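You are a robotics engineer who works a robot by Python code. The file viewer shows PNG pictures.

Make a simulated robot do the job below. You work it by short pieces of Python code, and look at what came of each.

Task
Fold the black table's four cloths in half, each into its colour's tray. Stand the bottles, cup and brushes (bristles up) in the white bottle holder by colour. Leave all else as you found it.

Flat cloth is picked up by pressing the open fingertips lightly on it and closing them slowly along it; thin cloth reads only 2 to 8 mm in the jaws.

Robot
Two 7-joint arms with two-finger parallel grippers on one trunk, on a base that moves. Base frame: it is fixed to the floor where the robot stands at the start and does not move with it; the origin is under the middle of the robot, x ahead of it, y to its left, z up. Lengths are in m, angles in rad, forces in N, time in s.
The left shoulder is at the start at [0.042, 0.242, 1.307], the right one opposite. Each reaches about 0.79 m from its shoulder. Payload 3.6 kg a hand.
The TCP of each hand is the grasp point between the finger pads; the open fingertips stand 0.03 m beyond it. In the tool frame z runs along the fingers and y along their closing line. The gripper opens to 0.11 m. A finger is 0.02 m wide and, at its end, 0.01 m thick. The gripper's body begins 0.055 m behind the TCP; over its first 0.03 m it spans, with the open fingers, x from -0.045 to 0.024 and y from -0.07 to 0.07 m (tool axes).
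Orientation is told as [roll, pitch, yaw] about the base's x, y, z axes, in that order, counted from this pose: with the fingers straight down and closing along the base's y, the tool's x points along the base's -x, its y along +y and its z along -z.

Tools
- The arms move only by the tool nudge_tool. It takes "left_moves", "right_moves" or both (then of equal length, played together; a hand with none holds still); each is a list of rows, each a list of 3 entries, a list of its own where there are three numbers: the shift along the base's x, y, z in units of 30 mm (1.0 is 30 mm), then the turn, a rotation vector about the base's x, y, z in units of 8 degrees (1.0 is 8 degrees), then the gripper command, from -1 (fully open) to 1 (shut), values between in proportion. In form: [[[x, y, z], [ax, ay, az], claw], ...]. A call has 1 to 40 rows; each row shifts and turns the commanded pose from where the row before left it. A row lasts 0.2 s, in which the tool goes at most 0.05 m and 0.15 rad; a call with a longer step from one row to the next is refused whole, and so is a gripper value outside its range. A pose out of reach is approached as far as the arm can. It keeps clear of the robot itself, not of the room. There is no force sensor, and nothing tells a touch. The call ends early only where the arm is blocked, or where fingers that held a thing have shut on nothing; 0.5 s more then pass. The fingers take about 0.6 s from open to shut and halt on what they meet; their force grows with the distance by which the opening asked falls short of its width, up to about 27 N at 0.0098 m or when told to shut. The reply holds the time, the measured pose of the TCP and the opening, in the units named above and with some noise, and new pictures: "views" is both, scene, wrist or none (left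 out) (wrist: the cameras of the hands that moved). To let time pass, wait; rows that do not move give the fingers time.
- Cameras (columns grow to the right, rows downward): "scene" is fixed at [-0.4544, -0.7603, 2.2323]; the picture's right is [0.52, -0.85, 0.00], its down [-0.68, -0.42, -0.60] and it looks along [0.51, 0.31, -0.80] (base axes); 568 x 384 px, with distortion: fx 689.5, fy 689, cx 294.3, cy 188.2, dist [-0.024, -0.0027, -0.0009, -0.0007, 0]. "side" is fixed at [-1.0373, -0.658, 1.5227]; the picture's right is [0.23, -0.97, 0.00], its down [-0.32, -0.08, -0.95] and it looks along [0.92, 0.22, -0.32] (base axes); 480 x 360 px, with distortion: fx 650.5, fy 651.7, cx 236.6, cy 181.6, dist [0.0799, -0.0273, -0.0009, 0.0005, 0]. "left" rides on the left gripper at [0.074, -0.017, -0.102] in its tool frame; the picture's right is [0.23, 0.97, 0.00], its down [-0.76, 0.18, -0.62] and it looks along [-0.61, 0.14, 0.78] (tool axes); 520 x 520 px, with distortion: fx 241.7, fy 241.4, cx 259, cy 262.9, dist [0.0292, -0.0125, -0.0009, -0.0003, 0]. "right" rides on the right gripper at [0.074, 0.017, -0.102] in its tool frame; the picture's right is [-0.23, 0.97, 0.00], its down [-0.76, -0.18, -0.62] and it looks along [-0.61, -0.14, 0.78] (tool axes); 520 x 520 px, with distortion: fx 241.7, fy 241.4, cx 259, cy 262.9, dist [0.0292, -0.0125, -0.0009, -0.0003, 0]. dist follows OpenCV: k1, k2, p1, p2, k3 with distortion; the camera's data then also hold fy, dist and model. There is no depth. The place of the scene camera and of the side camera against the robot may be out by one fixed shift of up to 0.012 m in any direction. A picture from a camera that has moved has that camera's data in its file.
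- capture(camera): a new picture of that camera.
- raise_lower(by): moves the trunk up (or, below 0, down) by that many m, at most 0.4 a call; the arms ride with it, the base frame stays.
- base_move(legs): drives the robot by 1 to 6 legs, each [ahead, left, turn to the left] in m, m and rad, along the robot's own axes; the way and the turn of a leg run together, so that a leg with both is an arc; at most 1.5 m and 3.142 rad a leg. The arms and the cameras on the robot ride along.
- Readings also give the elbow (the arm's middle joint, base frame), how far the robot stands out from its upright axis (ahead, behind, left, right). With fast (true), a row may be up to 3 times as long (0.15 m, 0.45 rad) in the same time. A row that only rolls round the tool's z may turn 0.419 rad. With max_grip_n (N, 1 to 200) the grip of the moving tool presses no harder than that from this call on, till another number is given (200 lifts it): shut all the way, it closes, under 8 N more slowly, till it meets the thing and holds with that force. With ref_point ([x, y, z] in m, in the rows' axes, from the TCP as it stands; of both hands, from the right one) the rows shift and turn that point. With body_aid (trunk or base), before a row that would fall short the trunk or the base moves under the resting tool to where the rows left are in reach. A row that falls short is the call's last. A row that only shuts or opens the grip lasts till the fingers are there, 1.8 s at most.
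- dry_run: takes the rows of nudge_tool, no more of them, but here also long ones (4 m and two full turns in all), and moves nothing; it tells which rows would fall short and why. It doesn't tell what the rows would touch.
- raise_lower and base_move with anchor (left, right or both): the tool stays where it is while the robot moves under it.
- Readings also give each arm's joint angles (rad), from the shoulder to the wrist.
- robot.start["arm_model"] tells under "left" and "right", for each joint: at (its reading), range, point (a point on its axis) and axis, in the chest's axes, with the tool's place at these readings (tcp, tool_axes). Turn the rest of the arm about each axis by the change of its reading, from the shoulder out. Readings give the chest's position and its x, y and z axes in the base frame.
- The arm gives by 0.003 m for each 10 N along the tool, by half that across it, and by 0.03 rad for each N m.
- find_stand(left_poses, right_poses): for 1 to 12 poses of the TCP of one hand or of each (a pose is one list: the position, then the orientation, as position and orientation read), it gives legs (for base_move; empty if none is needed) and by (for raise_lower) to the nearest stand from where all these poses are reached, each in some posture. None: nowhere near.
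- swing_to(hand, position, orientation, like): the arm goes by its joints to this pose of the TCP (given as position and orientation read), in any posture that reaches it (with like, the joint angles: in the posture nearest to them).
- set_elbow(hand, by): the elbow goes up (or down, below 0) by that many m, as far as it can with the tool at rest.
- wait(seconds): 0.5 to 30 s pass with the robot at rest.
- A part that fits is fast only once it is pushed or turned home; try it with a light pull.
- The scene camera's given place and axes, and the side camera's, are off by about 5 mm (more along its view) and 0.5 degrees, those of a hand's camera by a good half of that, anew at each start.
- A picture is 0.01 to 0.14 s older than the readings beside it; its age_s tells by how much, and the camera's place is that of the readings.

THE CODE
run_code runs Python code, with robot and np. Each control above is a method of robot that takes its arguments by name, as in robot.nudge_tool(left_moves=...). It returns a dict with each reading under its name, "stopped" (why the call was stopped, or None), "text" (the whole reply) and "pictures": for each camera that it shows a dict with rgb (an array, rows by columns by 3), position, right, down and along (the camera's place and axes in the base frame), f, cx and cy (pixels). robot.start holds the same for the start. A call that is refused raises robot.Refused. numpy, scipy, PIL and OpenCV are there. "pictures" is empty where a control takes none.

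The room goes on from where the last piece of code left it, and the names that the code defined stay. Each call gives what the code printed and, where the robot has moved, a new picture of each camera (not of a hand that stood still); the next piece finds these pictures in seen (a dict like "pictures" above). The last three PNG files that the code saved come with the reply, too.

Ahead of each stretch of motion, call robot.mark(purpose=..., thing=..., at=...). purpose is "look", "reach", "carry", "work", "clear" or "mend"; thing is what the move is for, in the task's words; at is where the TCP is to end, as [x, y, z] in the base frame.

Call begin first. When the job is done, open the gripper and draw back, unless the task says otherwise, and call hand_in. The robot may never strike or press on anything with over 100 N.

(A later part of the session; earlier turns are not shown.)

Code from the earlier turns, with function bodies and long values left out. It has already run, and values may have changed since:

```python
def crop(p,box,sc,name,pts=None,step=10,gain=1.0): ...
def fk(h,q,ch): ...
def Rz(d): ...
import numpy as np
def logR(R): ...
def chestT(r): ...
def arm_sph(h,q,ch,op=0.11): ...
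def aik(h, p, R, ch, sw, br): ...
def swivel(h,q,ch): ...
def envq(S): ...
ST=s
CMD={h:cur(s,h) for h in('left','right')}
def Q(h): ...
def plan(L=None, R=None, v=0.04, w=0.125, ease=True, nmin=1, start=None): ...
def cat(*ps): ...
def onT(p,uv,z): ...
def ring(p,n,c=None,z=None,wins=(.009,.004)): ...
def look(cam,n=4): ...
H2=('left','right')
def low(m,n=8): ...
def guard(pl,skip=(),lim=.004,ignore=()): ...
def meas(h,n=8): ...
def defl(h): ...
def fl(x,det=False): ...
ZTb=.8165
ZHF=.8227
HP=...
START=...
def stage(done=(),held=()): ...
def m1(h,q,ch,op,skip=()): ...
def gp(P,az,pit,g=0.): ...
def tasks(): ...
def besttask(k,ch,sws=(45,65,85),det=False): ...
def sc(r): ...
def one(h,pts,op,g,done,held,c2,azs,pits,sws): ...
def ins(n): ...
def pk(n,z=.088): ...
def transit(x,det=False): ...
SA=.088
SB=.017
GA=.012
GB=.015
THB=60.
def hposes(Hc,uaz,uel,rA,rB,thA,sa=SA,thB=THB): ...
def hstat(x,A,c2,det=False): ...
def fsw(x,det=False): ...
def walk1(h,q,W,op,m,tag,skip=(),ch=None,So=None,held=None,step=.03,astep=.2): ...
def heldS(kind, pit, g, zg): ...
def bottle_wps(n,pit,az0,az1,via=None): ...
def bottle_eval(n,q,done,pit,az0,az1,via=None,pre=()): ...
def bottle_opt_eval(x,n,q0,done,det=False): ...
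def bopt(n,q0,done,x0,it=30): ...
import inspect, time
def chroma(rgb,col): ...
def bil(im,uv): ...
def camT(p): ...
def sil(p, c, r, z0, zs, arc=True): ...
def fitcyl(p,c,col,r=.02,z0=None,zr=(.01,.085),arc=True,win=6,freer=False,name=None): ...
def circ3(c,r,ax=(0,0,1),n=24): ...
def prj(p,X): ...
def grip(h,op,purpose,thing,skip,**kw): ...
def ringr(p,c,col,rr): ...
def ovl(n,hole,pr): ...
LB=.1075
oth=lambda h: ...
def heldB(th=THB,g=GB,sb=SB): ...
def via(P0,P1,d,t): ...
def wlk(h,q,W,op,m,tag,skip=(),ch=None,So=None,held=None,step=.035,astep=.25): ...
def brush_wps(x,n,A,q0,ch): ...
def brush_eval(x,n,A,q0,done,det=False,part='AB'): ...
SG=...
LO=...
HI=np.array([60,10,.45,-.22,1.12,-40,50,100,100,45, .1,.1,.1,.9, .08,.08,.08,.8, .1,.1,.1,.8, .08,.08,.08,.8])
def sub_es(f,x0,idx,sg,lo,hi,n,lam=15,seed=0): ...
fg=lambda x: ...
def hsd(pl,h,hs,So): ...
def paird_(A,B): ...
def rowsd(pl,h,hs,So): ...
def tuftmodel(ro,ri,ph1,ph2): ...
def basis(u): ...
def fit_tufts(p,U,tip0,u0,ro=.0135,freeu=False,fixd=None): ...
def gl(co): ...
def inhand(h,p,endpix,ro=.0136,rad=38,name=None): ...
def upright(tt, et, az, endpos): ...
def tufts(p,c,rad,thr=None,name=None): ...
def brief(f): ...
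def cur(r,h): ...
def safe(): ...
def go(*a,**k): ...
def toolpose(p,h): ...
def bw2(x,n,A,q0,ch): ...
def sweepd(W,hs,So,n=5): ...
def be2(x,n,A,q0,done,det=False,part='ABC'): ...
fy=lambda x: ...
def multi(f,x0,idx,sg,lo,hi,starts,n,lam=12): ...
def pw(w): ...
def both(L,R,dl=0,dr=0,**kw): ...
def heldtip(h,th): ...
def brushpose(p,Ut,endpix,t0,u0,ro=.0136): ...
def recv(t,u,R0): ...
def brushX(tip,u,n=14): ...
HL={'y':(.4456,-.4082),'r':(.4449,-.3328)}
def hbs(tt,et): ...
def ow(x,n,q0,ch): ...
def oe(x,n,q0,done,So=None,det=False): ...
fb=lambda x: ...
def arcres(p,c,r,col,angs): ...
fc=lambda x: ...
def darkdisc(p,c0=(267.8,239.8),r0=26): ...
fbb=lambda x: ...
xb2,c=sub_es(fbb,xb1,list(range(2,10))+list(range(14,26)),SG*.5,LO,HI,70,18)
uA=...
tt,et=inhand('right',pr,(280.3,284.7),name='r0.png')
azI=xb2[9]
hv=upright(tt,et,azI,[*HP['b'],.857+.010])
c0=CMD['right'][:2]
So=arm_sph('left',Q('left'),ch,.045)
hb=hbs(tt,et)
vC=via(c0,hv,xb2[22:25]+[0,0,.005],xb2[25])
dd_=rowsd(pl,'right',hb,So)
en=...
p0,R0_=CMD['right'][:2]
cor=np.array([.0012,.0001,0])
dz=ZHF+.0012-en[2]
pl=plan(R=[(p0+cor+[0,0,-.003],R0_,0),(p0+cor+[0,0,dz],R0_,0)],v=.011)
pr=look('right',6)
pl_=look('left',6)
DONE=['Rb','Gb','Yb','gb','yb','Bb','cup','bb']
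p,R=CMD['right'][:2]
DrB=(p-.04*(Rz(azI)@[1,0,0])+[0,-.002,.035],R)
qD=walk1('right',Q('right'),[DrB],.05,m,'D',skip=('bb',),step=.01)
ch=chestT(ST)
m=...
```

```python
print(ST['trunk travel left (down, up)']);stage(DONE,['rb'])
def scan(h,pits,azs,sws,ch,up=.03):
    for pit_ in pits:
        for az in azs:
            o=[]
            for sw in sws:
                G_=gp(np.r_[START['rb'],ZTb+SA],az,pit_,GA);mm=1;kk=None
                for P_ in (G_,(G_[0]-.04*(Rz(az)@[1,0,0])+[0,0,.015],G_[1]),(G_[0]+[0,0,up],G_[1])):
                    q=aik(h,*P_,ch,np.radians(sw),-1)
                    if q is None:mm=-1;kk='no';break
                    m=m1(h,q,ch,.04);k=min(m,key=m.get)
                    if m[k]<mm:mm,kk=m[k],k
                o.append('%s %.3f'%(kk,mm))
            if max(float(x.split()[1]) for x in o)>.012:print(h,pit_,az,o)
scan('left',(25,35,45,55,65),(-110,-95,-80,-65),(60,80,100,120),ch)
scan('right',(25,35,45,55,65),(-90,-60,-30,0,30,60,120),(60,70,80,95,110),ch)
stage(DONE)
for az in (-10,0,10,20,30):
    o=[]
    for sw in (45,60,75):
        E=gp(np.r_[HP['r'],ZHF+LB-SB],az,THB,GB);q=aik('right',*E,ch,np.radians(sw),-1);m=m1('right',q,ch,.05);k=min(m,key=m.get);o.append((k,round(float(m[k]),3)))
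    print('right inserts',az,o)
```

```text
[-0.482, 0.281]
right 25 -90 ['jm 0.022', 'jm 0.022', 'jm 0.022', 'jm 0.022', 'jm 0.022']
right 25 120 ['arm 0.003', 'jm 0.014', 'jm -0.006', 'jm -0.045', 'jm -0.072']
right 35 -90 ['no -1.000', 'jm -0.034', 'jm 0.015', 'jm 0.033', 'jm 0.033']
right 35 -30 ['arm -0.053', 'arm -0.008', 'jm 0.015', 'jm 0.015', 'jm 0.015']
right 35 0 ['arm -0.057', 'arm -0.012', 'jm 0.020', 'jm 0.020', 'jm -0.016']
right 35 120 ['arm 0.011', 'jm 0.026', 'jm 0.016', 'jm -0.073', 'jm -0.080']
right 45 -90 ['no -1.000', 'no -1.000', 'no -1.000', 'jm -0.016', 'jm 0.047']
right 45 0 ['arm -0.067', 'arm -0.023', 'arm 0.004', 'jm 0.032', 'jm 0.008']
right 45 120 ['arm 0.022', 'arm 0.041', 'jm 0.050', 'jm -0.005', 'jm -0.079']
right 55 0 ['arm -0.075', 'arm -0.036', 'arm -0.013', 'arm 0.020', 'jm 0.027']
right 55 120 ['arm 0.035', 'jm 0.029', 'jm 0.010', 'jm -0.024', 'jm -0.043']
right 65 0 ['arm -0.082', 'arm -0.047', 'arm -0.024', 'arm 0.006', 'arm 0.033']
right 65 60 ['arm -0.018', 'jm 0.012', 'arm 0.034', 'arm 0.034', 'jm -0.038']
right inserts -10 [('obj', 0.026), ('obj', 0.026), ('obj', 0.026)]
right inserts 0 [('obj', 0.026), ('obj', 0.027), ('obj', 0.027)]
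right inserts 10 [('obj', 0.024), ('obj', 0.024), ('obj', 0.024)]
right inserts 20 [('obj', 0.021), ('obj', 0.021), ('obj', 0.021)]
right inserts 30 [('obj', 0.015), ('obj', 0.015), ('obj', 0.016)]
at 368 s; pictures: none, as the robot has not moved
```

```python
HP['r']=(.4472,-.3345);ch=chestT(ST);qL=Q('left');sw0=swivel('right',qD,ch);PD=fk('right',qD,ch)[:2]
def frb(x,det=False,part='ABC'):
    q=aik('right',*PD,ch,sw0+np.radians(x[26]),-1) if x[26]>0 else qD
    if q is None:return 1.
    o=be2(x[:26],'rb','right',{'left':qL,'right':q},DONE,det,part)
    return o if det else o+.0001*x[26]
SG3=np.r_[SG,6];LO3=np.r_[LO,0];HI3=np.r_[HI,60];LO3[[0,1,2,3,5,9]]=[10,-120,.24,-.6,40,-60];HI3[[0,1,3,5,9]]=[68,130,-.25,140,20];LO3[10:13]=-.12;LO3[14:17]=[-.1,-.1,-.05];HI3[14:17]=.12
outs=[];t0=time.time()
for pit_,az,dsw in ((45,0,25),(35,-80,25),(45,115,0),(60,50,15)):
    x=np.array([pit_,az,.37,-.38,.97,95,0,55,60,-20, 0,0,.01,.5, .02,0,.01,.5, 0,.02,.02,.5, 0,0,.01,.5,dsw])
    x,c=sub_es(lambda x:frb(x,part='A'),x,[0,1,10,11,12,13,26],SG3,LO3,HI3,40,15);d_=frb(x,True,'A');print(round(time.time()-t0),np.round(x[[0,1,10,11,12,13,26]],3).tolist(),d_[:4],{k:v.round(2).tolist() for k,v in d_[4].items()});outs.append(x)
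stage(DONE)
```

```text
12 [38.851, 52.922, -0.036, -0.046, 0.035, 0.834, 0.0] (np.float64(-0.02592520945650886), {'Aobj': 0.032, 'Ajm': 0.047, 'Bsing': 0.05, 'Aarm': 0.052, 'Lsing': 0.058, 'Barm': 0.061, 'Larm': 0.066, 'Asing': 0.069, 'Ljm': 0.07, 'Bjm': 0.075}, np.float64(0.227), np.float64(1.37)) {'A0': [-0.51, 1.7, -1.13, 2.19, -1.31, -0.74, -0.68], 'G': [-0.45, 1.5, -1.04, 2.08, -1.25, -0.55, -0.87], 'Lf': [-0.49, 1.61, -1.06, 2.16, -1.23, -0.63, -0.82]}
25 [26.703, -116.89, -0.016, -0.023, 0.025, 0.814, 47.605] (np.float64(-0.025106231679349524), {'Aobj': 0.032, 'Ajm': 0.038, 'Ljm': 0.049, 'Bjm': 0.052, 'Ach': 0.081, 'Aarm': 0.093, 'Barm': 0.096, 'Larm': 0.097, 'Ae': 0.1, 'Le': 0.1}, np.float64(0.169), np.float64(2.28)) {'A0': [0.43, 1.14, -1.27, 2.32, 1.64, -2.2, 1.15], 'G': [0.3, 1.11, -1.27, 2.18, 1.4, -2.0, 0.97], 'Lf': [0.35, 1.14, -1.26, 2.27, 1.5, -2.1, 1.05]}
38 [54.342, 59.988, -0.064, -0.016, 0.042, 0.892, 0.395] (np.float64(-0.025502510436994013), {'Aobj': 0.032, 'Aarm': 0.045, 'Barm': 0.054, 'Ajm': 0.059, 'Larm': 0.06, 'Bsing': 0.073, 'Lsing': 0.079, 'Ahand': 0.082, 'Asing': 0.09, 'Bhand': 0.094}, np.float64(0.241), np.float64(1.73)) {'A0': [-0.49, 1.57, -1.16, 1.91, -1.84, -0.97, -0.17], 'G': [-0.42, 1.43, -1.1, 1.84, -1.93, -0.78, -0.21], 'Lf': [-0.46, 1.52, -1.11, 1.94, -1.85, -0.84, -0.24]}
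47 [38.162, 51.964, -0.074, -0.038, 0.018, 0.85, 0.0] (np.float64(-0.026261930418975243), {'Aobj': 0.032, 'Ajm': 0.048, 'Bsing': 0.051, 'Aarm': 0.051, 'Lsing': 0.058, 'Barm': 0.061, 'Larm': 0.066, 'Ljm': 0.068, 'Asing': 0.069, 'Bjm': 0.073}, np.float64(0.212), np.float64(1.27)) {'A0': [-0.5, 1.7, -1.13, 2.21, -1.27, -0.74, -0.71], 'G': [-0.45, 1.51, -1.04, 2.09, -1.19, -0.56, -0.91], 'Lf': [-0.48, 1.61, -1.06, 2.18, -1.18, -0.63, -0.85]}
at 368 s; pictures: none, as the robot has not moved
```

```python
xr0=outs[3].copy();xr0[26]=0;xr0[2:10]=[.36,-.40,.965,90,0,60,65,-20]
t0=time.time();xr1,c=sub_es(frb,xr0,list(range(2,10))+list(range(14,26)),SG3*.8,LO3,HI3,75,18);d_=frb(xr1,True);print(round(time.time()-t0),np.round(xr1,3).tolist(),d_[:4]);stage(DONE)
print({k:(v.round(2).tolist()) for k,v in d_[4].items()});pw(d_[5])
```

```text
66 [38.162, 51.964, 0.367, -0.437, 0.961, 75.408, -24.638, 0.05, 51.693, -34.917, -0.074, -0.038, 0.018, 0.85, -0.016, 0.016, -0.003, 0.444, 0.001, 0.003, 0.004, 0.619, -0.017, 0.021, 0.004, 0.458, 0.0] (np.float64(-0.013887671959599512), {'Aobj': 0.032, 'iobj': 0.034, 'cobj': 0.042, 'cheld': 0.045, 'chh': 0.046, 'rjm': 0.047, 'Ajm': 0.048, 'Carm': 0.048, 'ising': 0.048, 'rarm': 0.05}, np.float64(0.562), np.float64(4.69))
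{'pre': [0.4, 0.29, -1.14, 1.72, 1.2, -0.64, -1.15], 'A0': [-0.5, 1.7, -1.13, 2.21, -1.27, -0.74, -0.71], 'G': [-0.45, 1.51, -1.04, 2.09, -1.19, -0.56, -0.91], 'Lf': [-0.48, 1.61, -1.06, 2.18, -1.18, -0.63, -0.85], 'PA': [-0.37, 1.15, -0.84, 2.19, -1.12, -0.84, 0.37], 'PB': [0.42, 0.12, -1.18, 1.48, 1.2, -0.57, -1.25], 'RA': [-0.6, 1.36, -0.8, 2.28, -1.23, -1.06, 0.62], 'hv': [0.69, 0.26, -1.48, 1.58, 0.06, -0.68, -2.0], 'E': [0.61, 0.22, -1.46, 1.41, -0.11, -0.53, -1.99], 'D': [0.61, 0.36, -1.47, 1.69, -0.02, -0.68, -1.99]}
WA [ 0.231 -0.651  0.976] z [ 0.48  0.45 -0.75] x [0.52 0.54 0.66]
WA [ 0.214 -0.66   0.961] z [ 0.38  0.49 -0.79] x [0.48 0.62 0.62]
G [ 0.231 -0.638  0.914] z [ 0.38  0.49 -0.79] x [0.48 0.62 0.62]
Lf [ 0.227 -0.643  0.942] z [ 0.38  0.49 -0.79] x [0.48 0.62 0.62]
WL [ 0.268 -0.558  0.965] z [ 0.53  0.63 -0.57] x [ 0.74 -0.01  0.67]
WL [ 0.341 -0.505  0.994] z [ 0.78  0.54 -0.33] x [ 0.62 -0.74  0.26]
PA [ 0.341 -0.505  0.994] z [ 0.78  0.54 -0.33] x [ 0.62 -0.74  0.26]
RA [ 0.301 -0.552  1.019] z [ 0.78  0.54 -0.33] x [ 0.62 -0.74  0.26]
WB [ 0.344 -0.379  0.987] z [ 0.34 -0.86 -0.39] x [ 0.37  0.5  -0.79]
WB [ 0.342 -0.373  0.991] z [ 0.33 -0.85 -0.41] x [ 0.46  0.53 -0.72]
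PB [ 0.362 -0.424  0.967] z [ 0.33 -0.85 -0.41] x [ 0.46  0.53 -0.72]
WC [ 0.382 -0.354  0.971] z [ 0.44 -0.67 -0.6 ] x [0.88 0.45 0.15]
WC [ 0.437 -0.327  0.967] z [ 0.71 -0.5  -0.5 ] x [ 0.41 -0.29  0.87]
E [ 0.437 -0.327  0.921] z [ 0.71 -0.5  -0.5 ] x [ 0.41 -0.29  0.87]
D [ 0.404 -0.304  0.956] z [ 0.71 -0.5  -0.5 ] x [ 0.41 -0.29  0.87]
cA [ 0.397 -0.565  0.956] z [ 0.87  0.05 -0.49] x [0.49 0.02 0.87]
cB [ 0.345 -0.391  0.976] z [ 0.36 -0.87 -0.35] x [ 0.21  0.44 -0.88]
at 368 s; pictures: none, as the robot has not moved
```

```python
stage(DONE);p,R=CMD['right'][:2]
pl=cat({'right':[(p,R,.048)]*2},plan(R=[(*DrB,.048)],v=.03,start={'right':(p,R,.048)}))
r=go(pl,'clear','blue brush',skip=('bb',),lim=.012)
if r is not None and not r['stopped']:
    pr=look('right',4);crop(pr,(0,60,520,400),1.6,'r0.png',step=20)
    q0={h:Q(h) for h in H2};d_=be2(xr1[:26],'rb','right',q0,DONE,True);w=d_[5];print(d_[:2]);stage(DONE)
    pl=both([(*w['WB'][1],.06)],[(*P,.04) for P in w['WA']],v=.036,w=.135)
    print([np.round(x[0],3).tolist() for x in pl['right']])
    r=go(pl,'reach','red brush',lim=.018)
    pr=look('right',8);X=np.vstack([circ3([*START['rb'],ZTb+z],r_,n=16) for z,r_ in ((.026,.0172),(LB,.0074))])
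    crop(pr,(215,170,305,260),9,'r.png',pts=prj(pr,X),step=5)
```

```text
N 6 [('r:gb', (0.02, 0)), ('r:cup', (0.0299, 1)), ('r:gb#t', (0.0303, 1)), ('r:jm', (0.0382, 5)), ('r:Bb', (0.0414, 1)), ('r:holder', (0.042, 1))] {'right': [-0.18, 1.04, -0.89, 2.13, -0.41, -1.3, -0.95]}
t 370.2 stopped None base [ 0.016 -0.335 14.747] chest z 1.369 pitch 2.0
  left [ 0.3459 -0.3905  0.9752] dcmd [-0.4 -0.3 -0.1] 0.004 op 0.0437 q [ 0.34  0.22 -1.11  1.61  1.3  -0.56 -1.08] sw 61 table 55 0.096
  right [ 0.3965 -0.5659  0.956 ] dcmd [-0.2 -1.1 -0.4] 0.002 op 0.0476 q [-0.19  1.04 -0.88  2.13 -0.42 -1.3  -0.95] sw 71 cab 2 0.064
(np.float64(-0.013889386565307409), {'Aobj': 0.032, 'iobj': 0.034, 'cobj': 0.042, 'cheld': 0.045, 'chh': 0.046, 'rjm': 0.047, 'Carm': 0.047, 'Ajm': 0.048, 'ising': 0.048, 'rarm': 0.05})
[[0.383, -0.572, 0.96], [0.357, -0.586, 0.966], [0.327, -0.602, 0.971], [0.3, -0.616, 0.974], [0.275, -0.629, 0.976], [0.253, -0.64, 0.976], [0.233, -0.65, 0.977], [0.22, -0.657, 0.968], [0.214, -0.66, 0.961]]
N 9 [('r:jm', (0.0222, 4)), ('r:rb#t', (0.023, 7)), ('r:bb', (0.0318, 0)), ('r:ik', (0.0485, 1)), ('l:ik', (0.0499, 1)), ('r:gb', (0.0504, 0))] {'left': [0.4, 0.29, -1.14, 1.72, 1.2, -0.64, -1.15], 'right': [-0.54, 1.7, -1.1, 2.21, -1.26, -0.75, -0.71]}
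t 373.0 stopped None base [ 0.016 -0.335 14.747] chest z 1.369 pitch 2.0
  left [ 0.3419 -0.3725  0.991 ] dcmd [-0.2  0.4 -0.3] 0.004 op 0.0605 q [ 0.4   0.3  -1.15  1.72  1.21 -0.64 -1.16] sw 64 holder 55 0.126
  right [ 0.2142 -0.6596  0.9613] dcmd [ 0.4  0.1 -0. ] 0.004 op 0.0413 q [-0.55  1.7  -1.09  2.21 -1.26 -0.75 -0.7 ] sw 94 cab 10 0.057
at 373 s; pictures: scene, right, left, side, r0.png, r.png
```

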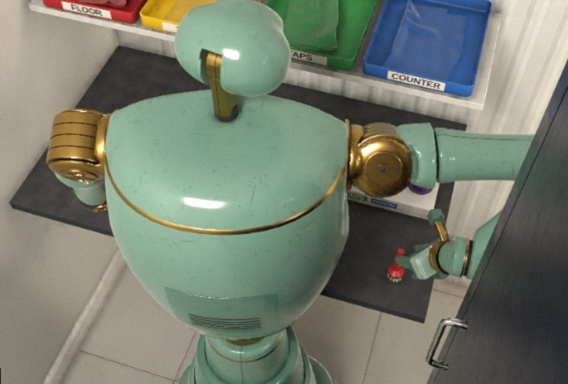

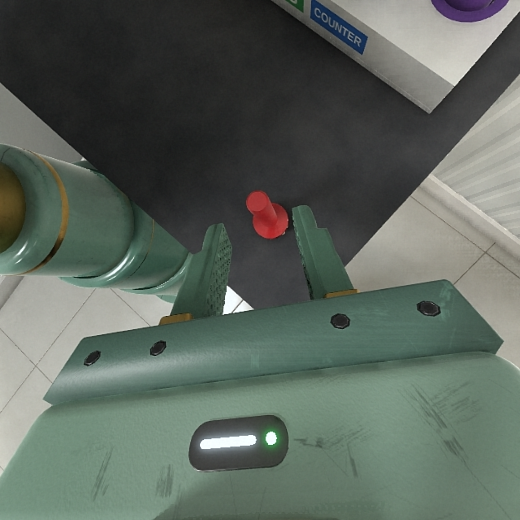

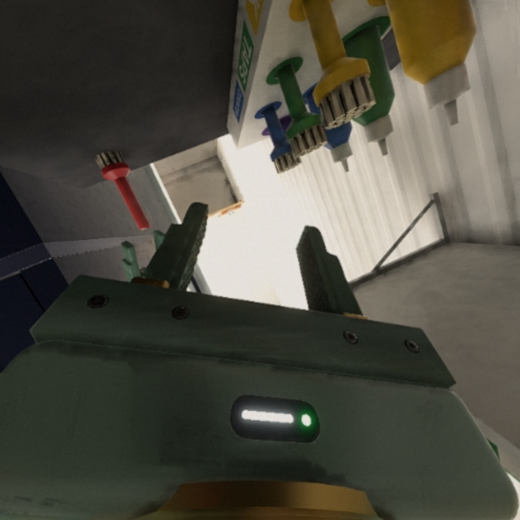

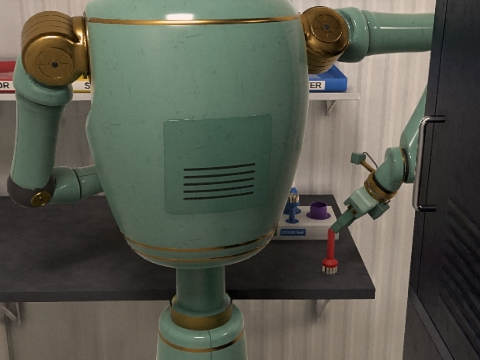

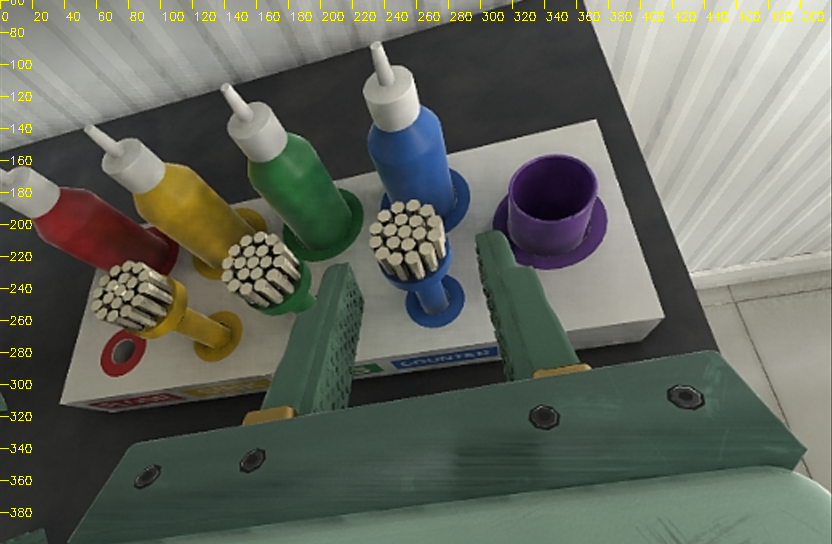

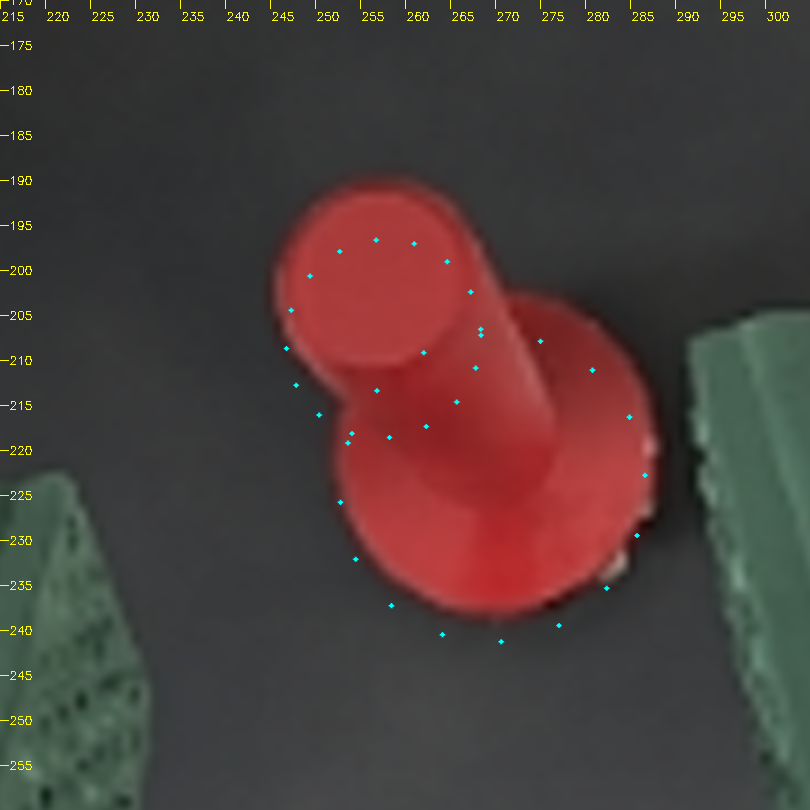

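```python
top=np.ravel(onT(pr,(256.8,200.9),ZTb+LB));print(top,np.ravel(onT(pr,(270,220.2),ZTb+.026)));START['rb']=(float(top[0]),float(top[1]))
stage(DONE);G=gp(np.r_[START['rb'],ZTb+SA],xr1[1],xr1[0],GA)
pl=plan(R=[(*G,.034)],v=.022)
r=go(pl,'reach','red brush',skip=('rb',),lim=.015)
pr=look('right',4);X=np.vstack([circ3([*START['rb'],ZTb+z],r_,n=16) for z,r_ in ((.026,.0172),(LB,.0074))]);crop(pr,(190,170,340,320),4,'r0.png',pts=prj(pr,X))
r=grip('right',0,'reach','red brush',('rb',),max_grip_n=15)
pr=look('right',4);crop(pr,(190,170,340,320),4,'r.png',pts=prj(pr,X))
stage(DONE,['rb']);ch=chestT(ST);So=arm_sph('left',Q('left'),ch,.06);hs=heldS('brush',xr1[0],GA,SA)
Lf=(G[0]+[0,.002,.028],G[1]);pl=plan(R=[(*Lf,0)]+[(*P,0) for P in w['WL']],v=.035,w=.135)
m={};wlk('right',Q('right'),pl['right'],.016,m,'C',held=hs,ch=ch,So=So,step=.015,astep=.08);print(low(m,6));print(rowsd(pl,'right',hs,So));guard(pl)
print('head-env',[round(float(envq(np.c_[x[0]+hs[:,:3]@x[1].T,hs[:,3]]).min()),3) for x in pl['right']])
```

```text
[ 0.2386 -0.6287  0.924 ] [ 0.2389 -0.6297  0.8425]
N 5 [('r:jm', (0.0318, 0)), ('r:ik', (0.0496, 2)), ('r:cab', (0.0589, 0)), ('r:table', (0.1166, 4)), ('r:holder', (0.1482, 4)), ('r:handle', (0.1508, 0))] {'right': [-0.48, 1.5, -1.0, 2.09, -1.16, -0.54, -0.94]}
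t 375.0 stopped None base [ 0.016 -0.335 14.747] chest z 1.369 pitch 2.0
  left [ 0.3419 -0.3724  0.991 ] dcmd [-0.2  0.5 -0.3] 0.004 op 0.0605 q [ 0.4   0.3  -1.15  1.72  1.21 -0.64 -1.16] sw 64 holder 55 0.126
  right [ 0.2339 -0.6352  0.913 ] dcmd [-0.1 -0.7 -0.9] 0.004 op 0.0343 q [-0.48  1.5  -1.01  2.09 -1.17 -0.55 -0.93] sw 87 cab 2 0.069
N 1 [('r:jm', (0.0421, 0)), ('r:ik', (0.0499, 0)), ('r:cab', (0.0693, 0)), ('r:table', (0.1166, 0)), ('r:handle', (0.1594, 0)), ('r:holder', (0.1611, 0))] {'right': [-0.48, 1.5, -1.01, 2.09, -1.16, -0.54, -0.94]}
t 376.3 stopped None base [ 0.016 -0.335 14.747] chest z 1.369 pitch 1.9
  left [ 0.3419 -0.3724  0.991 ] dcmd [-0.2  0.5 -0.3] 0.004 op 0.0605 q [ 0.4   0.3  -1.15  1.72  1.21 -0.64 -1.16] sw 64 holder 55 0.127
  right [ 0.2337 -0.6355  0.9131] dcmd [-0.3 -1.  -0.8] 0.004 op 0.0152 q [-0.48  1.5  -1.01  2.09 -1.17 -0.55 -0.93] sw 87 cab 2 0.069
{'Carm': 0.046, 'Csing': 0.051, 'Cheld': 0.058, 'Cjm': 0.061, 'Cobj': 0.084, 'Cpair': 0.091}
[0.232 0.227 0.216 0.194 0.17  0.145 0.123 0.104 0.083 0.064 0.047 0.034 0.029 0.031 0.034]
N 15 [('r:jm', (0.0303, 5)), ('r:ik', (0.0494, 7)), ('r:cab', (0.0509, 14)), ('r:gb', (0.0791, 14)), ('pair', (0.0831, 14)), ('r:bb', (0.0961, 14))] {'right': [-0.4, 1.14, -0.8, 2.19, -1.12, -0.83, 0.36]}
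head-env [0.006, 0.021, 0.029, 0.035, 0.04, 0.046, 0.053, 0.061, 0.07, 0.08, 0.09, 0.094, 0.091, 0.09, 0.091]
at 376 s; pictures: scene, right, side, r0.png, r.png
```

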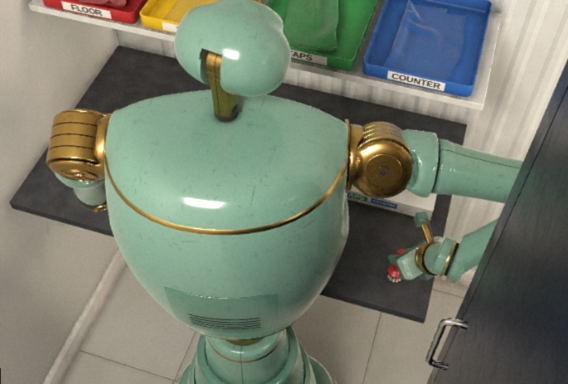

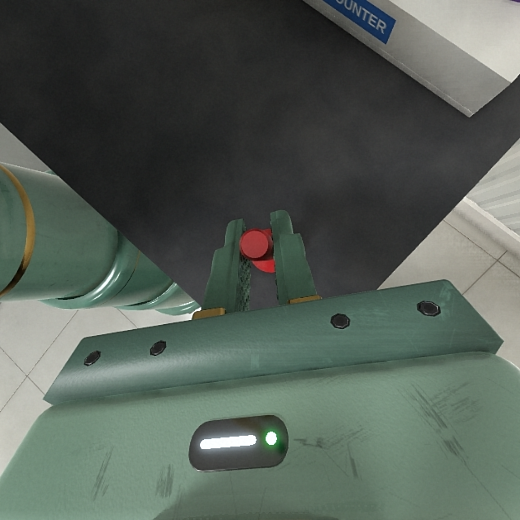

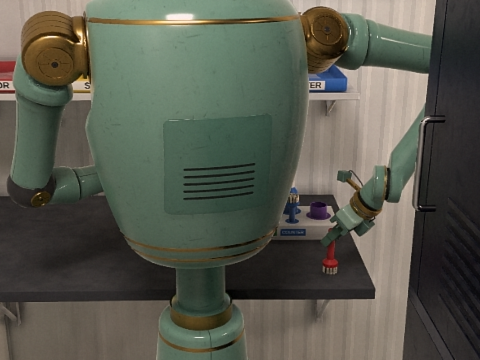

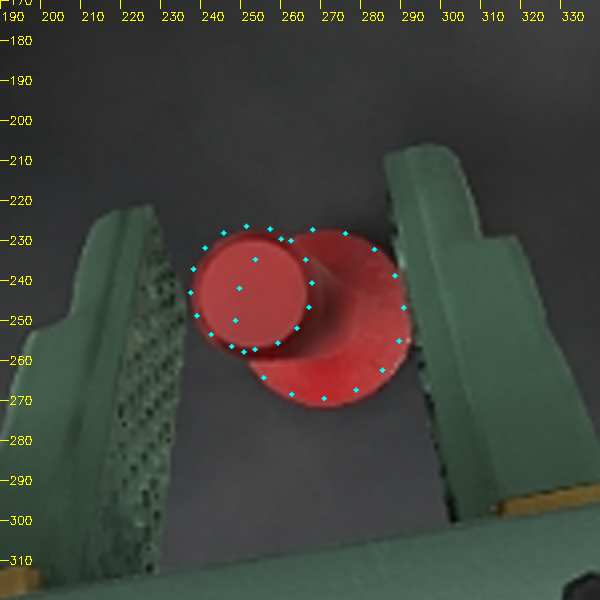

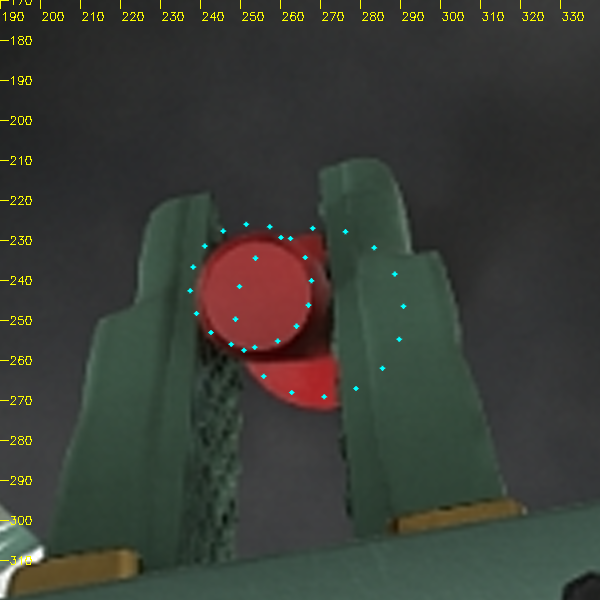

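```python
r=go(pl,'carry','red brush',lim=.015)
pl_=look('left',8);tip,uA=heldtip('right',xr1[0])
crop(pl_,(200,140,320,280),6.5,'l.png',pts=prj(pl_,brushX(tip,uA)),step=5)
Ut=tufts(pl_,prj(pl_,tip)[0]+[3,5],30);Ut=tufts(pl_,np.median(Ut,0),27,name='t.png');print(Ut.round(1).tolist())
```

```text
N 15 [('r:jm', (0.0303, 5)), ('r:ik', (0.0494, 7)), ('r:cab', (0.0509, 14)), ('r:gb', (0.0791, 14)), ('pair', (0.0831, 14)), ('r:bb', (0.0961, 14))] {'right': [-0.4, 1.14, -0.8, 2.19, -1.12, -0.83, 0.36]}
t 379.6 stopped None base [ 0.016 -0.335 14.747] chest z 1.369 pitch 2.0
  left [ 0.3419 -0.3723  0.991 ] dcmd [-0.1  0.6 -0.3] 0.004 op 0.0605 q [ 0.4   0.3  -1.15  1.72  1.21 -0.64 -1.16] sw 64 holder 55 0.127
  right [ 0.3416 -0.5064  0.9939] dcmd [ 0.1 -1.  -0.2] 0.006 op 0.0152 q [-0.4   1.14 -0.8   2.19 -1.14 -0.82  0.37] sw 73 cab 2 0.050
[[271.5, 187.0], [242.7, 180.2], [276.1, 195.9], [253.1, 178.7], [262.8, 180.7], [273.2, 211.9], [275.9, 204.7], [252.2, 185.1], [275.1, 168.8], [261.4, 184.9], [246.0, 197.8], [263.0, 201.8], [246.2, 190.0], [253.0, 203.5], [239.2, 200.0], [265.0, 194.5], [239.0, 192.2], [255.5, 195.8], [261.2, 210.5]]
at 380 s; pictures: scene, right, side, l.png, t.png
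```

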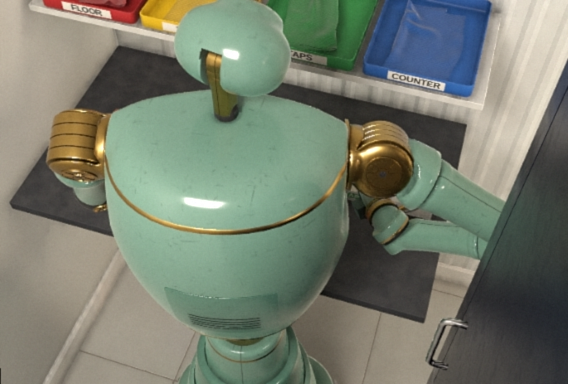

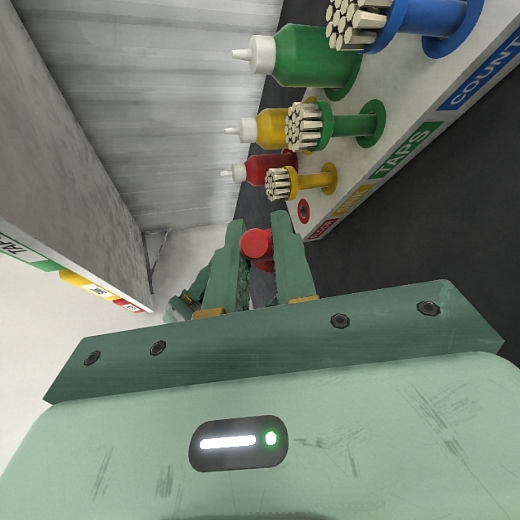

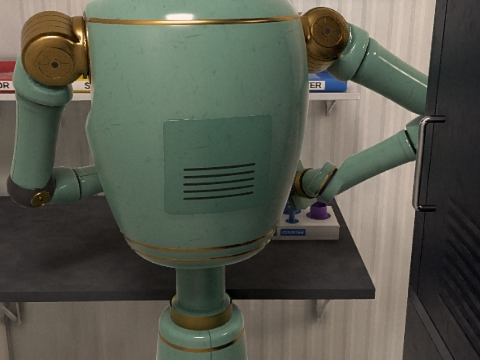

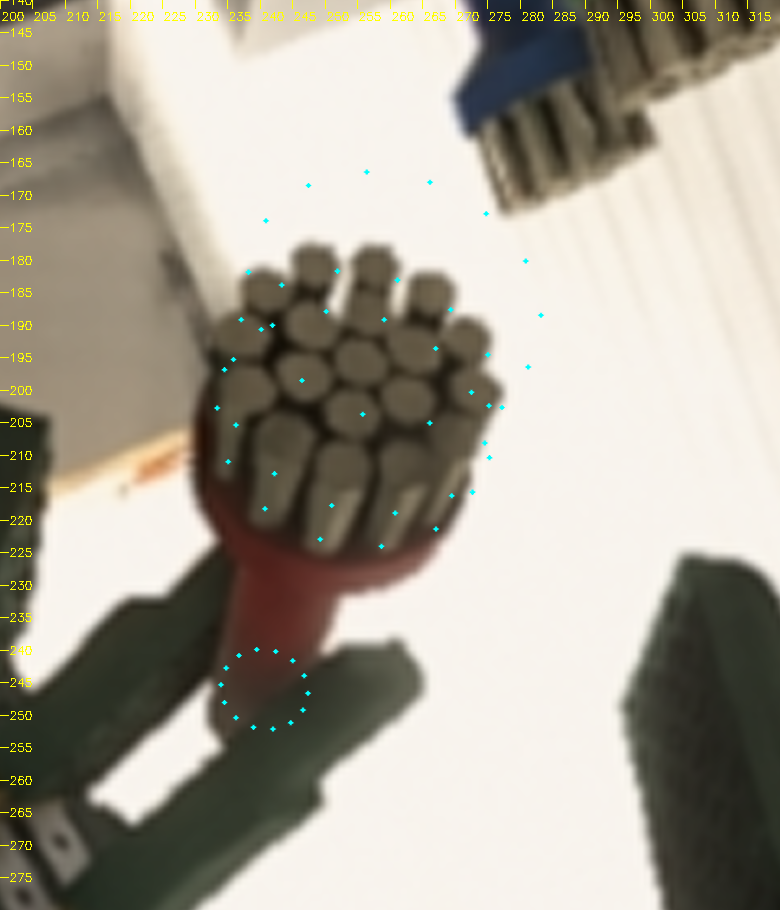

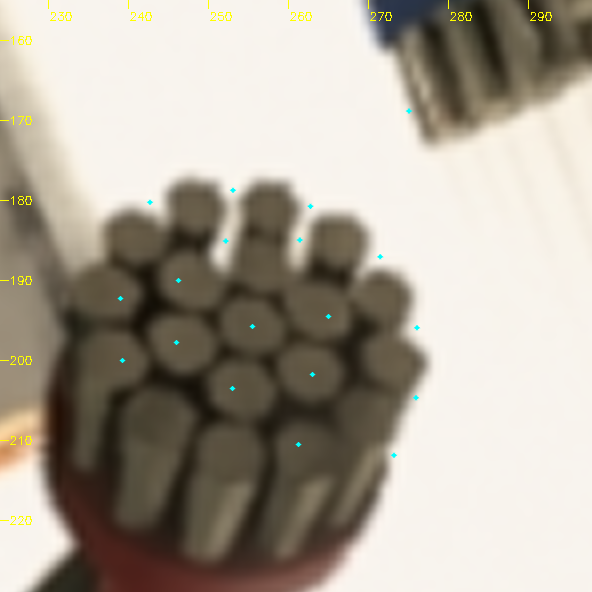

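```python
Ut2=np.array([(248.4,180.6),(257.5,180.9),(266.3,185.0),(271.9,192.1),(273.3,200.0),(269.9,206.9),(262.3,210.9),(252.5,211.1),(243.8,207.0),(238.3,199.8),(237.1,191.4),(240.6,184.4),(256.8,187.9),(263.8,193.6),(262.9,201.5),(254.1,203.6),(246.8,197.9),(247.8,190.0),(255.5,195.8)])
t_,u_=brushpose(pl_,Ut2,(238.5,250.2),tip,uA)
crop(pl_,(215,165,295,270),8,'l.png',pts=prj(pl_,brushX(t_,u_)),gain=1.4)
PB2=recv(t_,u_,w['PB'][1]);PB2=(PB2[0]+PB2[1]@np.array([-.001,0,.002]),PB2[1]);print(PB2[0]-w['PB'][0],np.degrees(logR(PB2[1]@w['PB'][1].T)))
```

```text
dtip [-6.  -3.9  5. ] dend [-3.9 -4.8  4. ] du [-1.1  0.5  0.5] rms 0.19 dist 0.1859 0.1837
[-0.0056 -0.0064  0.0055] [0.9363 0.2793 1.1036]
at 380 s; pictures: l.png
```

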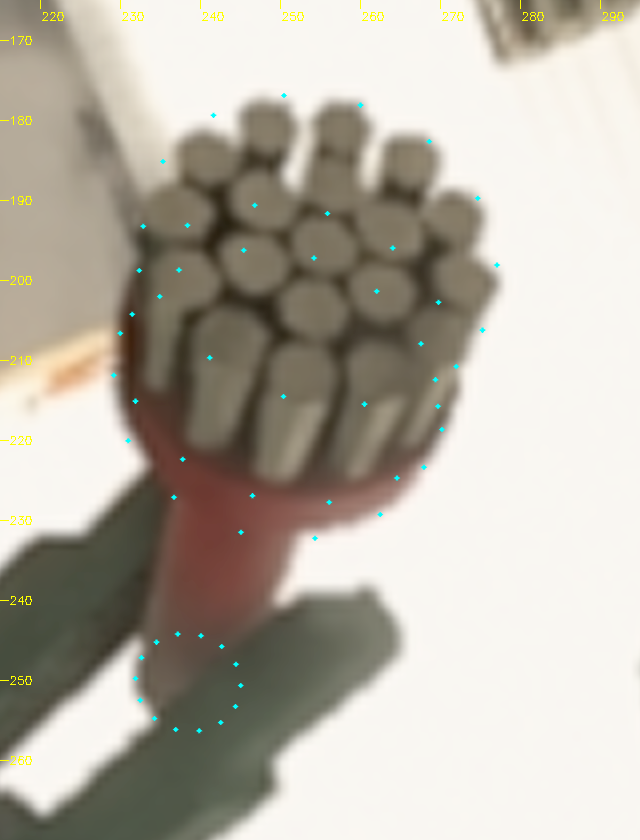

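```python
pl=plan(L=[(*PB2,.052)],v=.022)
r=go(pl,'reach','red brush',lim=.012)
pl_=look('left',8);print(defl('left'))
crop(pl_,(180,170,340,330),5.5,'l.png',pts=prj(pl_,brushX(t_,u_)),gain=1.3)
```

```text
N 5 [('pair', (0.0354, 4)), ('l:ik', (0.0497, 2)), ('l:jm', (0.0504, 4)), ('l:yb', (0.0593, 4)), ('l:gb', (0.061, 4)), ('l:chest', (0.0633, 4))] {'left': [0.39, 0.1, -1.16, 1.52, 1.08, -0.62, -1.13]}
t 381.0 stopped None base [ 0.016 -0.335 14.747] chest z 1.369 pitch 2.0
  left [ 0.3563 -0.4303  0.9712] dcmd [-0.2 -0.  -1. ] 0.008 op 0.0519 q [ 0.4   0.11 -1.18  1.52  1.1  -0.6  -1.14] sw 63 holder 55 0.095
  right [ 0.3417 -0.5067  0.9934] dcmd [ 0.2 -1.2 -0.7] 0.006 op 0.0152 q [-0.4   1.14 -0.8   2.19 -1.14 -0.82  0.37] sw 73 cab 2 0.050
(array([-0.4408, -0.4596, -0.5654]), array([-6.1189,  0.4149, -4.9155]))
at 381 s; pictures: scene, left, side, l.png
```

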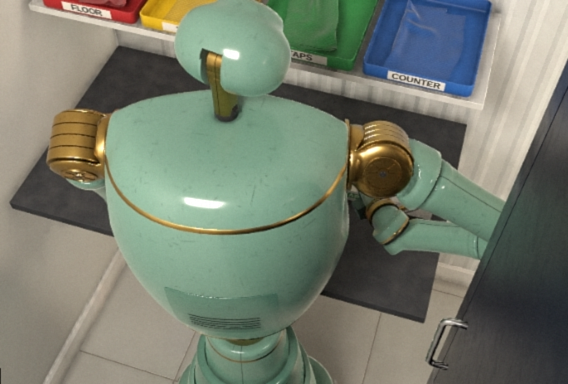

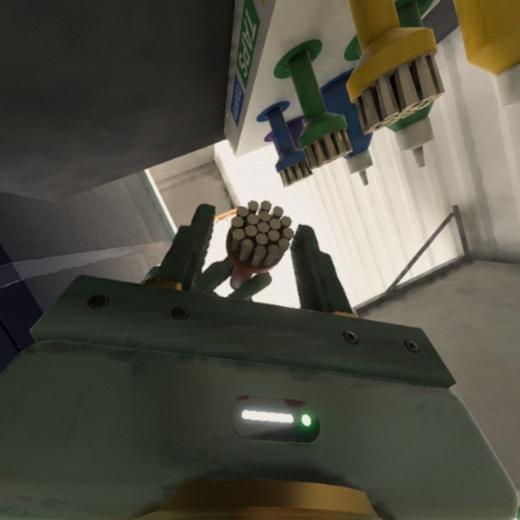

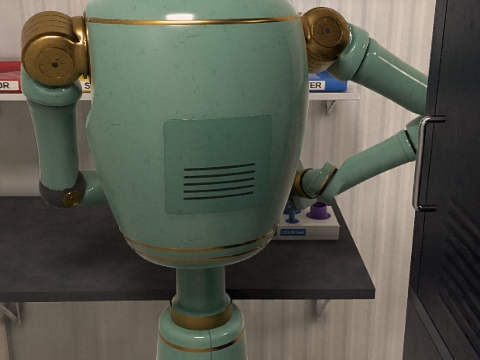

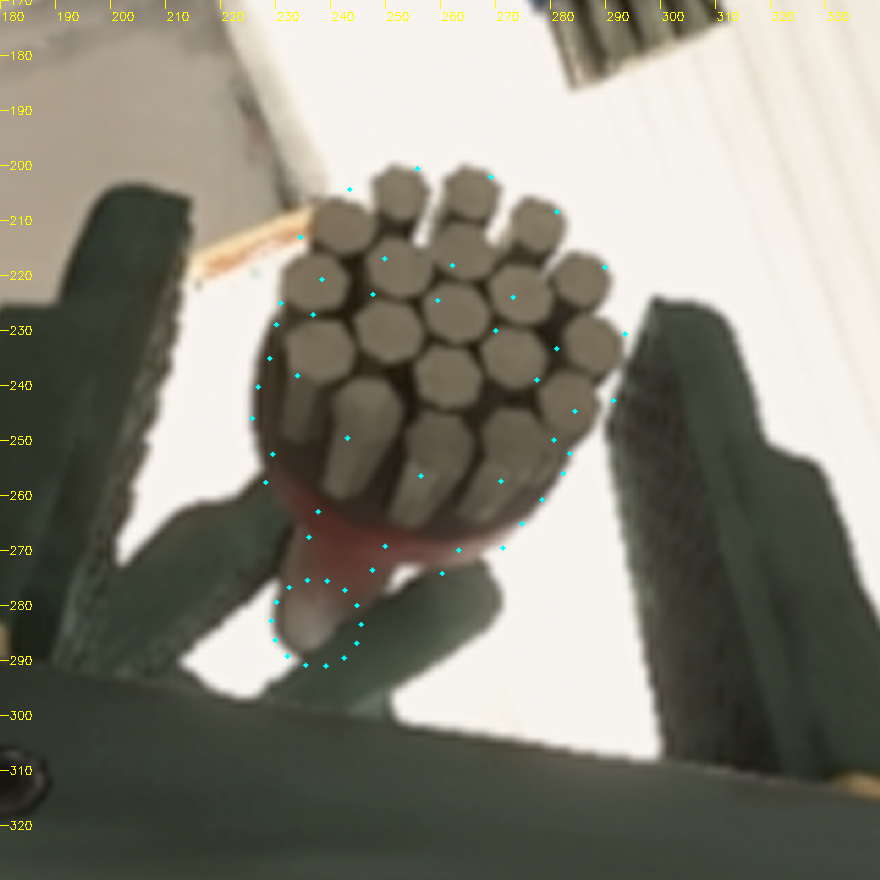

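```python
r=grip('left',0,'reach','red brush',(),max_grip_n=15);print(defl('left'),defl('right'))
if .032<ST['left_opening']<.037:
    p,R=CMD['right'][:2];RA2=(p-.045*R[:,2]-.025*uA,R)
    pl=cat({'right':[(p,R,.036)]*2},plan(R=[(*RA2,.06)],v=.035,start={'right':(p,R,.036)}))
    r=go(pl,'clear','red brush',lim=.012)
pl_=look('left',8);crop(pl_,(200,180,320,310),7,'l.png',step=5,gain=1.3)
```

```text
N 1 [('pair', (0.0296, 0)), ('l:ik', (0.05, 0)), ('l:jm', (0.0508, 0)), ('l:chest', (0.0646, 0)), ('l:yb', (0.067, 0)), ('l:gb', (0.0676, 0))] {'left': [0.39, 0.11, -1.17, 1.52, 1.07, -0.61, -1.12]}
t 382.2 stopped None base [ 0.016 -0.335 14.747] chest z 1.369 pitch 2.0
  left [ 0.3564 -0.4304  0.9719] dcmd [-0.1 -0.1 -0.3] 0.007 op 0.0343 q [ 0.4   0.11 -1.18  1.52  1.09 -0.61 -1.13] sw 63 holder 55 0.097
  right [ 0.3414 -0.5068  0.9932] dcmd [-0.1 -1.3 -0.9] 0.005 op 0.0152 q [-0.4   1.14 -0.8   2.19 -1.14 -0.82  0.37] sw 73 cab 2 0.050
(array([-0.0872, -0.5767,  0.0159]), array([-1.5603,  3.1456, -4.0428])) (array([ 0.0253, -0.4429, -0.4604]), array([ 3.2749, -0.9265,  2.5143]))
N 6 [('r:jm', (0.0235, 5)), ('pair', (0.032, 1)), ('r:ik', (0.0496, 3)), ('r:cab', (0.0496, 2)), ('r:gb', (0.0734, 1)), ('r:bb', (0.0867, 0))] {'right': [-0.63, 1.35, -0.77, 2.28, -1.24, -1.05, 0.62]}
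t 384.2 stopped None base [ 0.016 -0.335 14.747] chest z 1.369 pitch 2.0
  left [ 0.3567 -0.4305  0.9717] dcmd [ 0.1 -0.2 -0.5] 0.006 op 0.0343 q [ 0.4   0.11 -1.18  1.52  1.09 -0.61 -1.13] sw 63 holder 55 0.097
  right [ 0.3009 -0.5521  1.0194] dcmd [ 0.2 -0.5  0.2] 0.005 op 0.0605 q [-0.63  1.35 -0.77  2.28 -1.24 -1.05  0.63] sw 80 cab 2 0.054
at 384 s; pictures: scene, right, left, side, l.png
```

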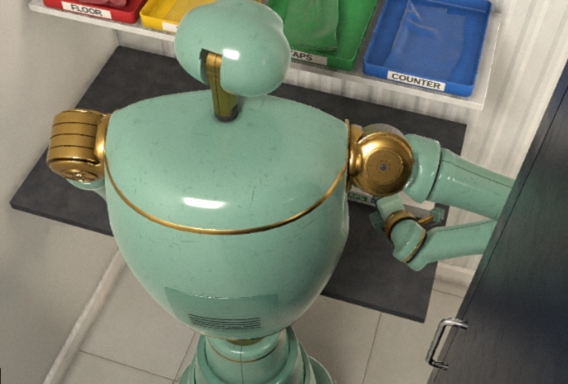

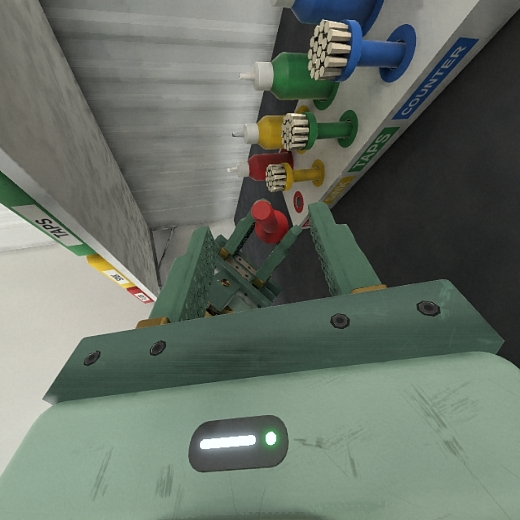

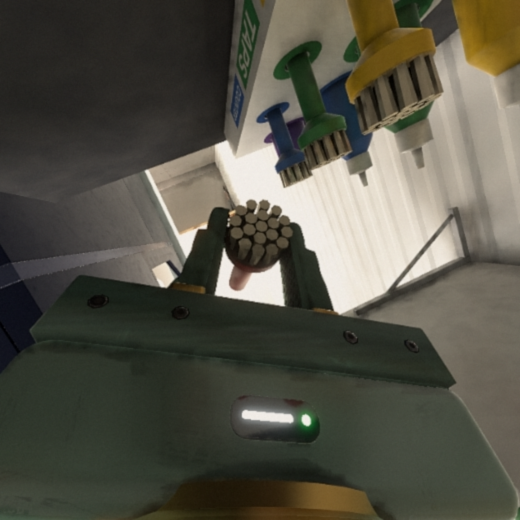

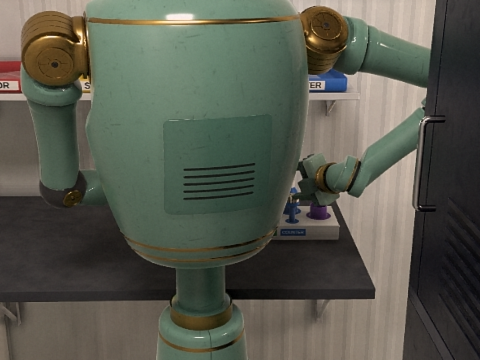

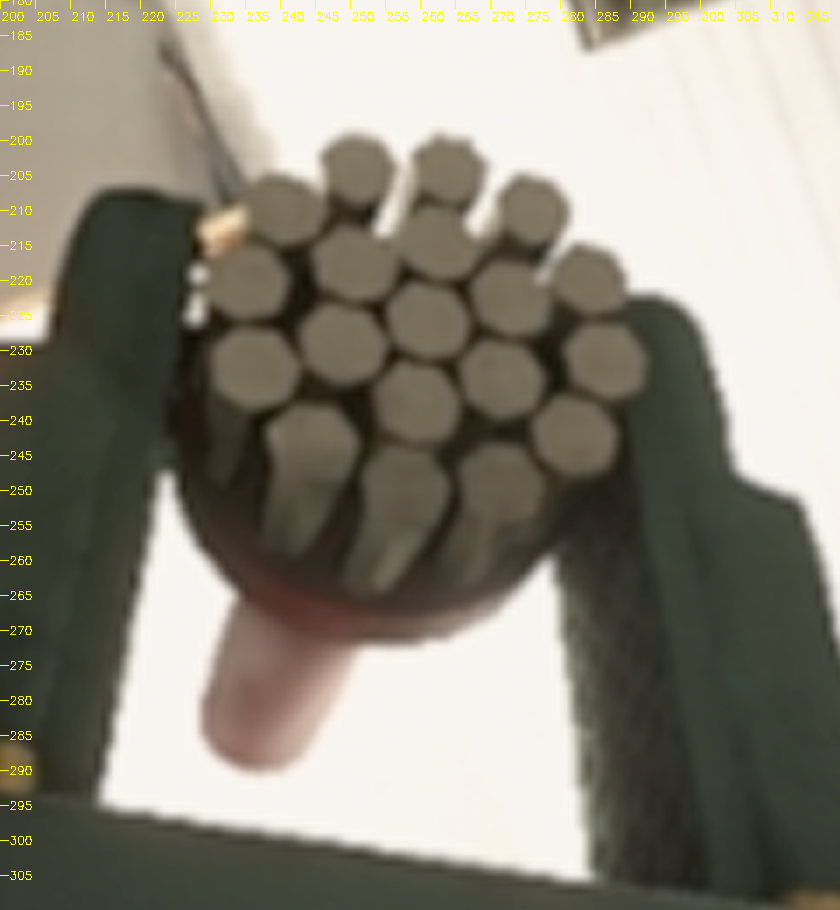

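```python
Ut2=np.array([(251,204.1),(264.1,204.4),(276,210),(284,220.1),(286.4,231.6),(282.3,242.3),(271.3,249.1),(257.9,249.6),(244.6,243.4),(236.4,232.4),(235.4,220.3),(240.6,209.9),(262.6,214.4),(273,222.6),(271.9,234),(259.4,237.6),(249,229.1),(250.6,217.4),(261.1,225.7)])
P,R=meas('left');u0=R@np.array([np.sin(np.radians(THB)),0,-np.cos(np.radians(THB))]);t_,u_=brushpose(pl_,Ut2,(236.7,282.5),P+R@[0,0,GB]+SB*u0,u0)
tt,et=R.T@(t_-P),R.T@(t_-LB*u_-P);print((tt*1000).round(1),(et*1000).round(1))
HL['r']=(.4458,-.3328);azI=xr1[9];hv=upright(tt,et,azI,[*HL['r'],.857+.014]);c0=CMD['left'][:2]
stage(DONE,['rb']);ch=chestT(ST);So=arm_sph('right',Q('right'),ch,.06);hb=hbs(tt,et);vC=via(c0,hv,xr1[22:25]+[0,0,.003],xr1[25])
pl=plan(L=[(*vC,0),(*hv,0)],v=.035,w=.135)
m={};wlk('left',Q('left'),pl['left'],.035,m,'c',held=hb,ch=ch,So=So,step=.015,astep=.08);m.pop('_J');dd_=rowsd(pl,'left',hb,So);print(low(m,6),dd_);print([np.round(x[0]+x[1]@et,3).tolist() for x in pl['left']])
if dd_.min()>.015 and min(m.values())>.02 and abs(tt[2]-.0065)<.005:
    r=go(pl,'carry','red brush',lim=.015)
    pl_=look('left',8);pr=look('right',8);print(defl('left'))
    P,R=meas('left');en=P+R@et;print(en,(R@(tt-et)/LB).round(3),ring(pl_,'r'))
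    X=np.vstack([circ3(en,.0076,n=12),circ3([*HL['r'],.861],.0183,n=24),circ3([*HL['r'],.861],.0095,n=16)])
    crop(pl_,(195,250,275,315),10,'l.png',pts=prj(pl_,X),step=5,gain=1.3);crop(pr,(255,170,325,230),12,'r.png',pts=prj(pr,X),step=5)
```

```text
dtip [-0.4  2.8 -0.6] dend [ 0.2  2.6 -0.7] du [-0.3  0.1  0.1] rms 0.21 dist 0.1264 0.1293
[16.5 -0.5  4.3] [-76.3  -0.1  58.4]
{'chh': 0.029, 'cobj': 0.043, 'cheld': 0.052, 'csing': 0.057, 'cch': 0.073, 'chand': 0.074} [0.038 0.042 0.05  0.06  0.072 0.085 0.098 0.111 0.125 0.138 0.153 0.168 0.183 0.192 0.199 0.204 0.208 0.212 0.213]
[[0.341, -0.517, 0.999], [0.337, -0.508, 0.993], [0.333, -0.497, 0.984], [0.331, -0.485, 0.975], [0.33, -0.474, 0.966], [0.33, -0.462, 0.956], [0.332, -0.45, 0.946], [0.335, -0.439, 0.936], [0.339, -0.428, 0.927], [0.345, -0.417, 0.918], [0.353, -0.406, 0.909], [0.362, -0.395, 0.901], [0.372, -0.383, 0.894], [0.384, -0.372, 0.887], [0.397, -0.361, 0.882], [0.412, -0.351, 0.877], [0.427, -0.342, 0.874], [0.439, -0.336, 0.872], [0.446, -0.333, 0.871]]
N 19 [('l:Rb#c', (0.0438, 18)), ('l:Rb', (0.0465, 18)), ('l:yb', (0.0474, 18)), ('l:ik', (0.0498, 16)), ('l:Rb#t', (0.0501, 18)), ('l:jm', (0.052, 0))] {'left': [0.72, 0.27, -1.52, 1.59, 0.05, -0.7, -1.95]}
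t 388.3 stopped None base [ 0.016 -0.335 14.747] chest z 1.368 pitch 2.0
  left [ 0.4349 -0.3265  0.9658] dcmd [-0.8 -0.2 -0.6] 0.006 op 0.0343 q [ 0.72  0.27 -1.52  1.59  0.05 -0.7  -1.95] sw 87 shelf 55 0.074
  right [ 0.301  -0.552   1.0193] dcmd [ 0.3 -0.4  0.1] 0.005 op 0.0605 q [-0.63  1.35 -0.77  2.28 -1.24 -1.05  0.63] sw 80 cab 2 0.054
(array([-0.2111, -0.0475, -0.4224]), array([-1.8397,  2.4   ,  3.8711]))
[ 0.4454 -0.333   0.8706] [0.002 0.002 1.   ] (array([ 0.4469, -0.3345,  0.857 ]), np.float64(0.018250497708049287), 42)
at 388 s; pictures: scene, left, side, l.png, r.png
```

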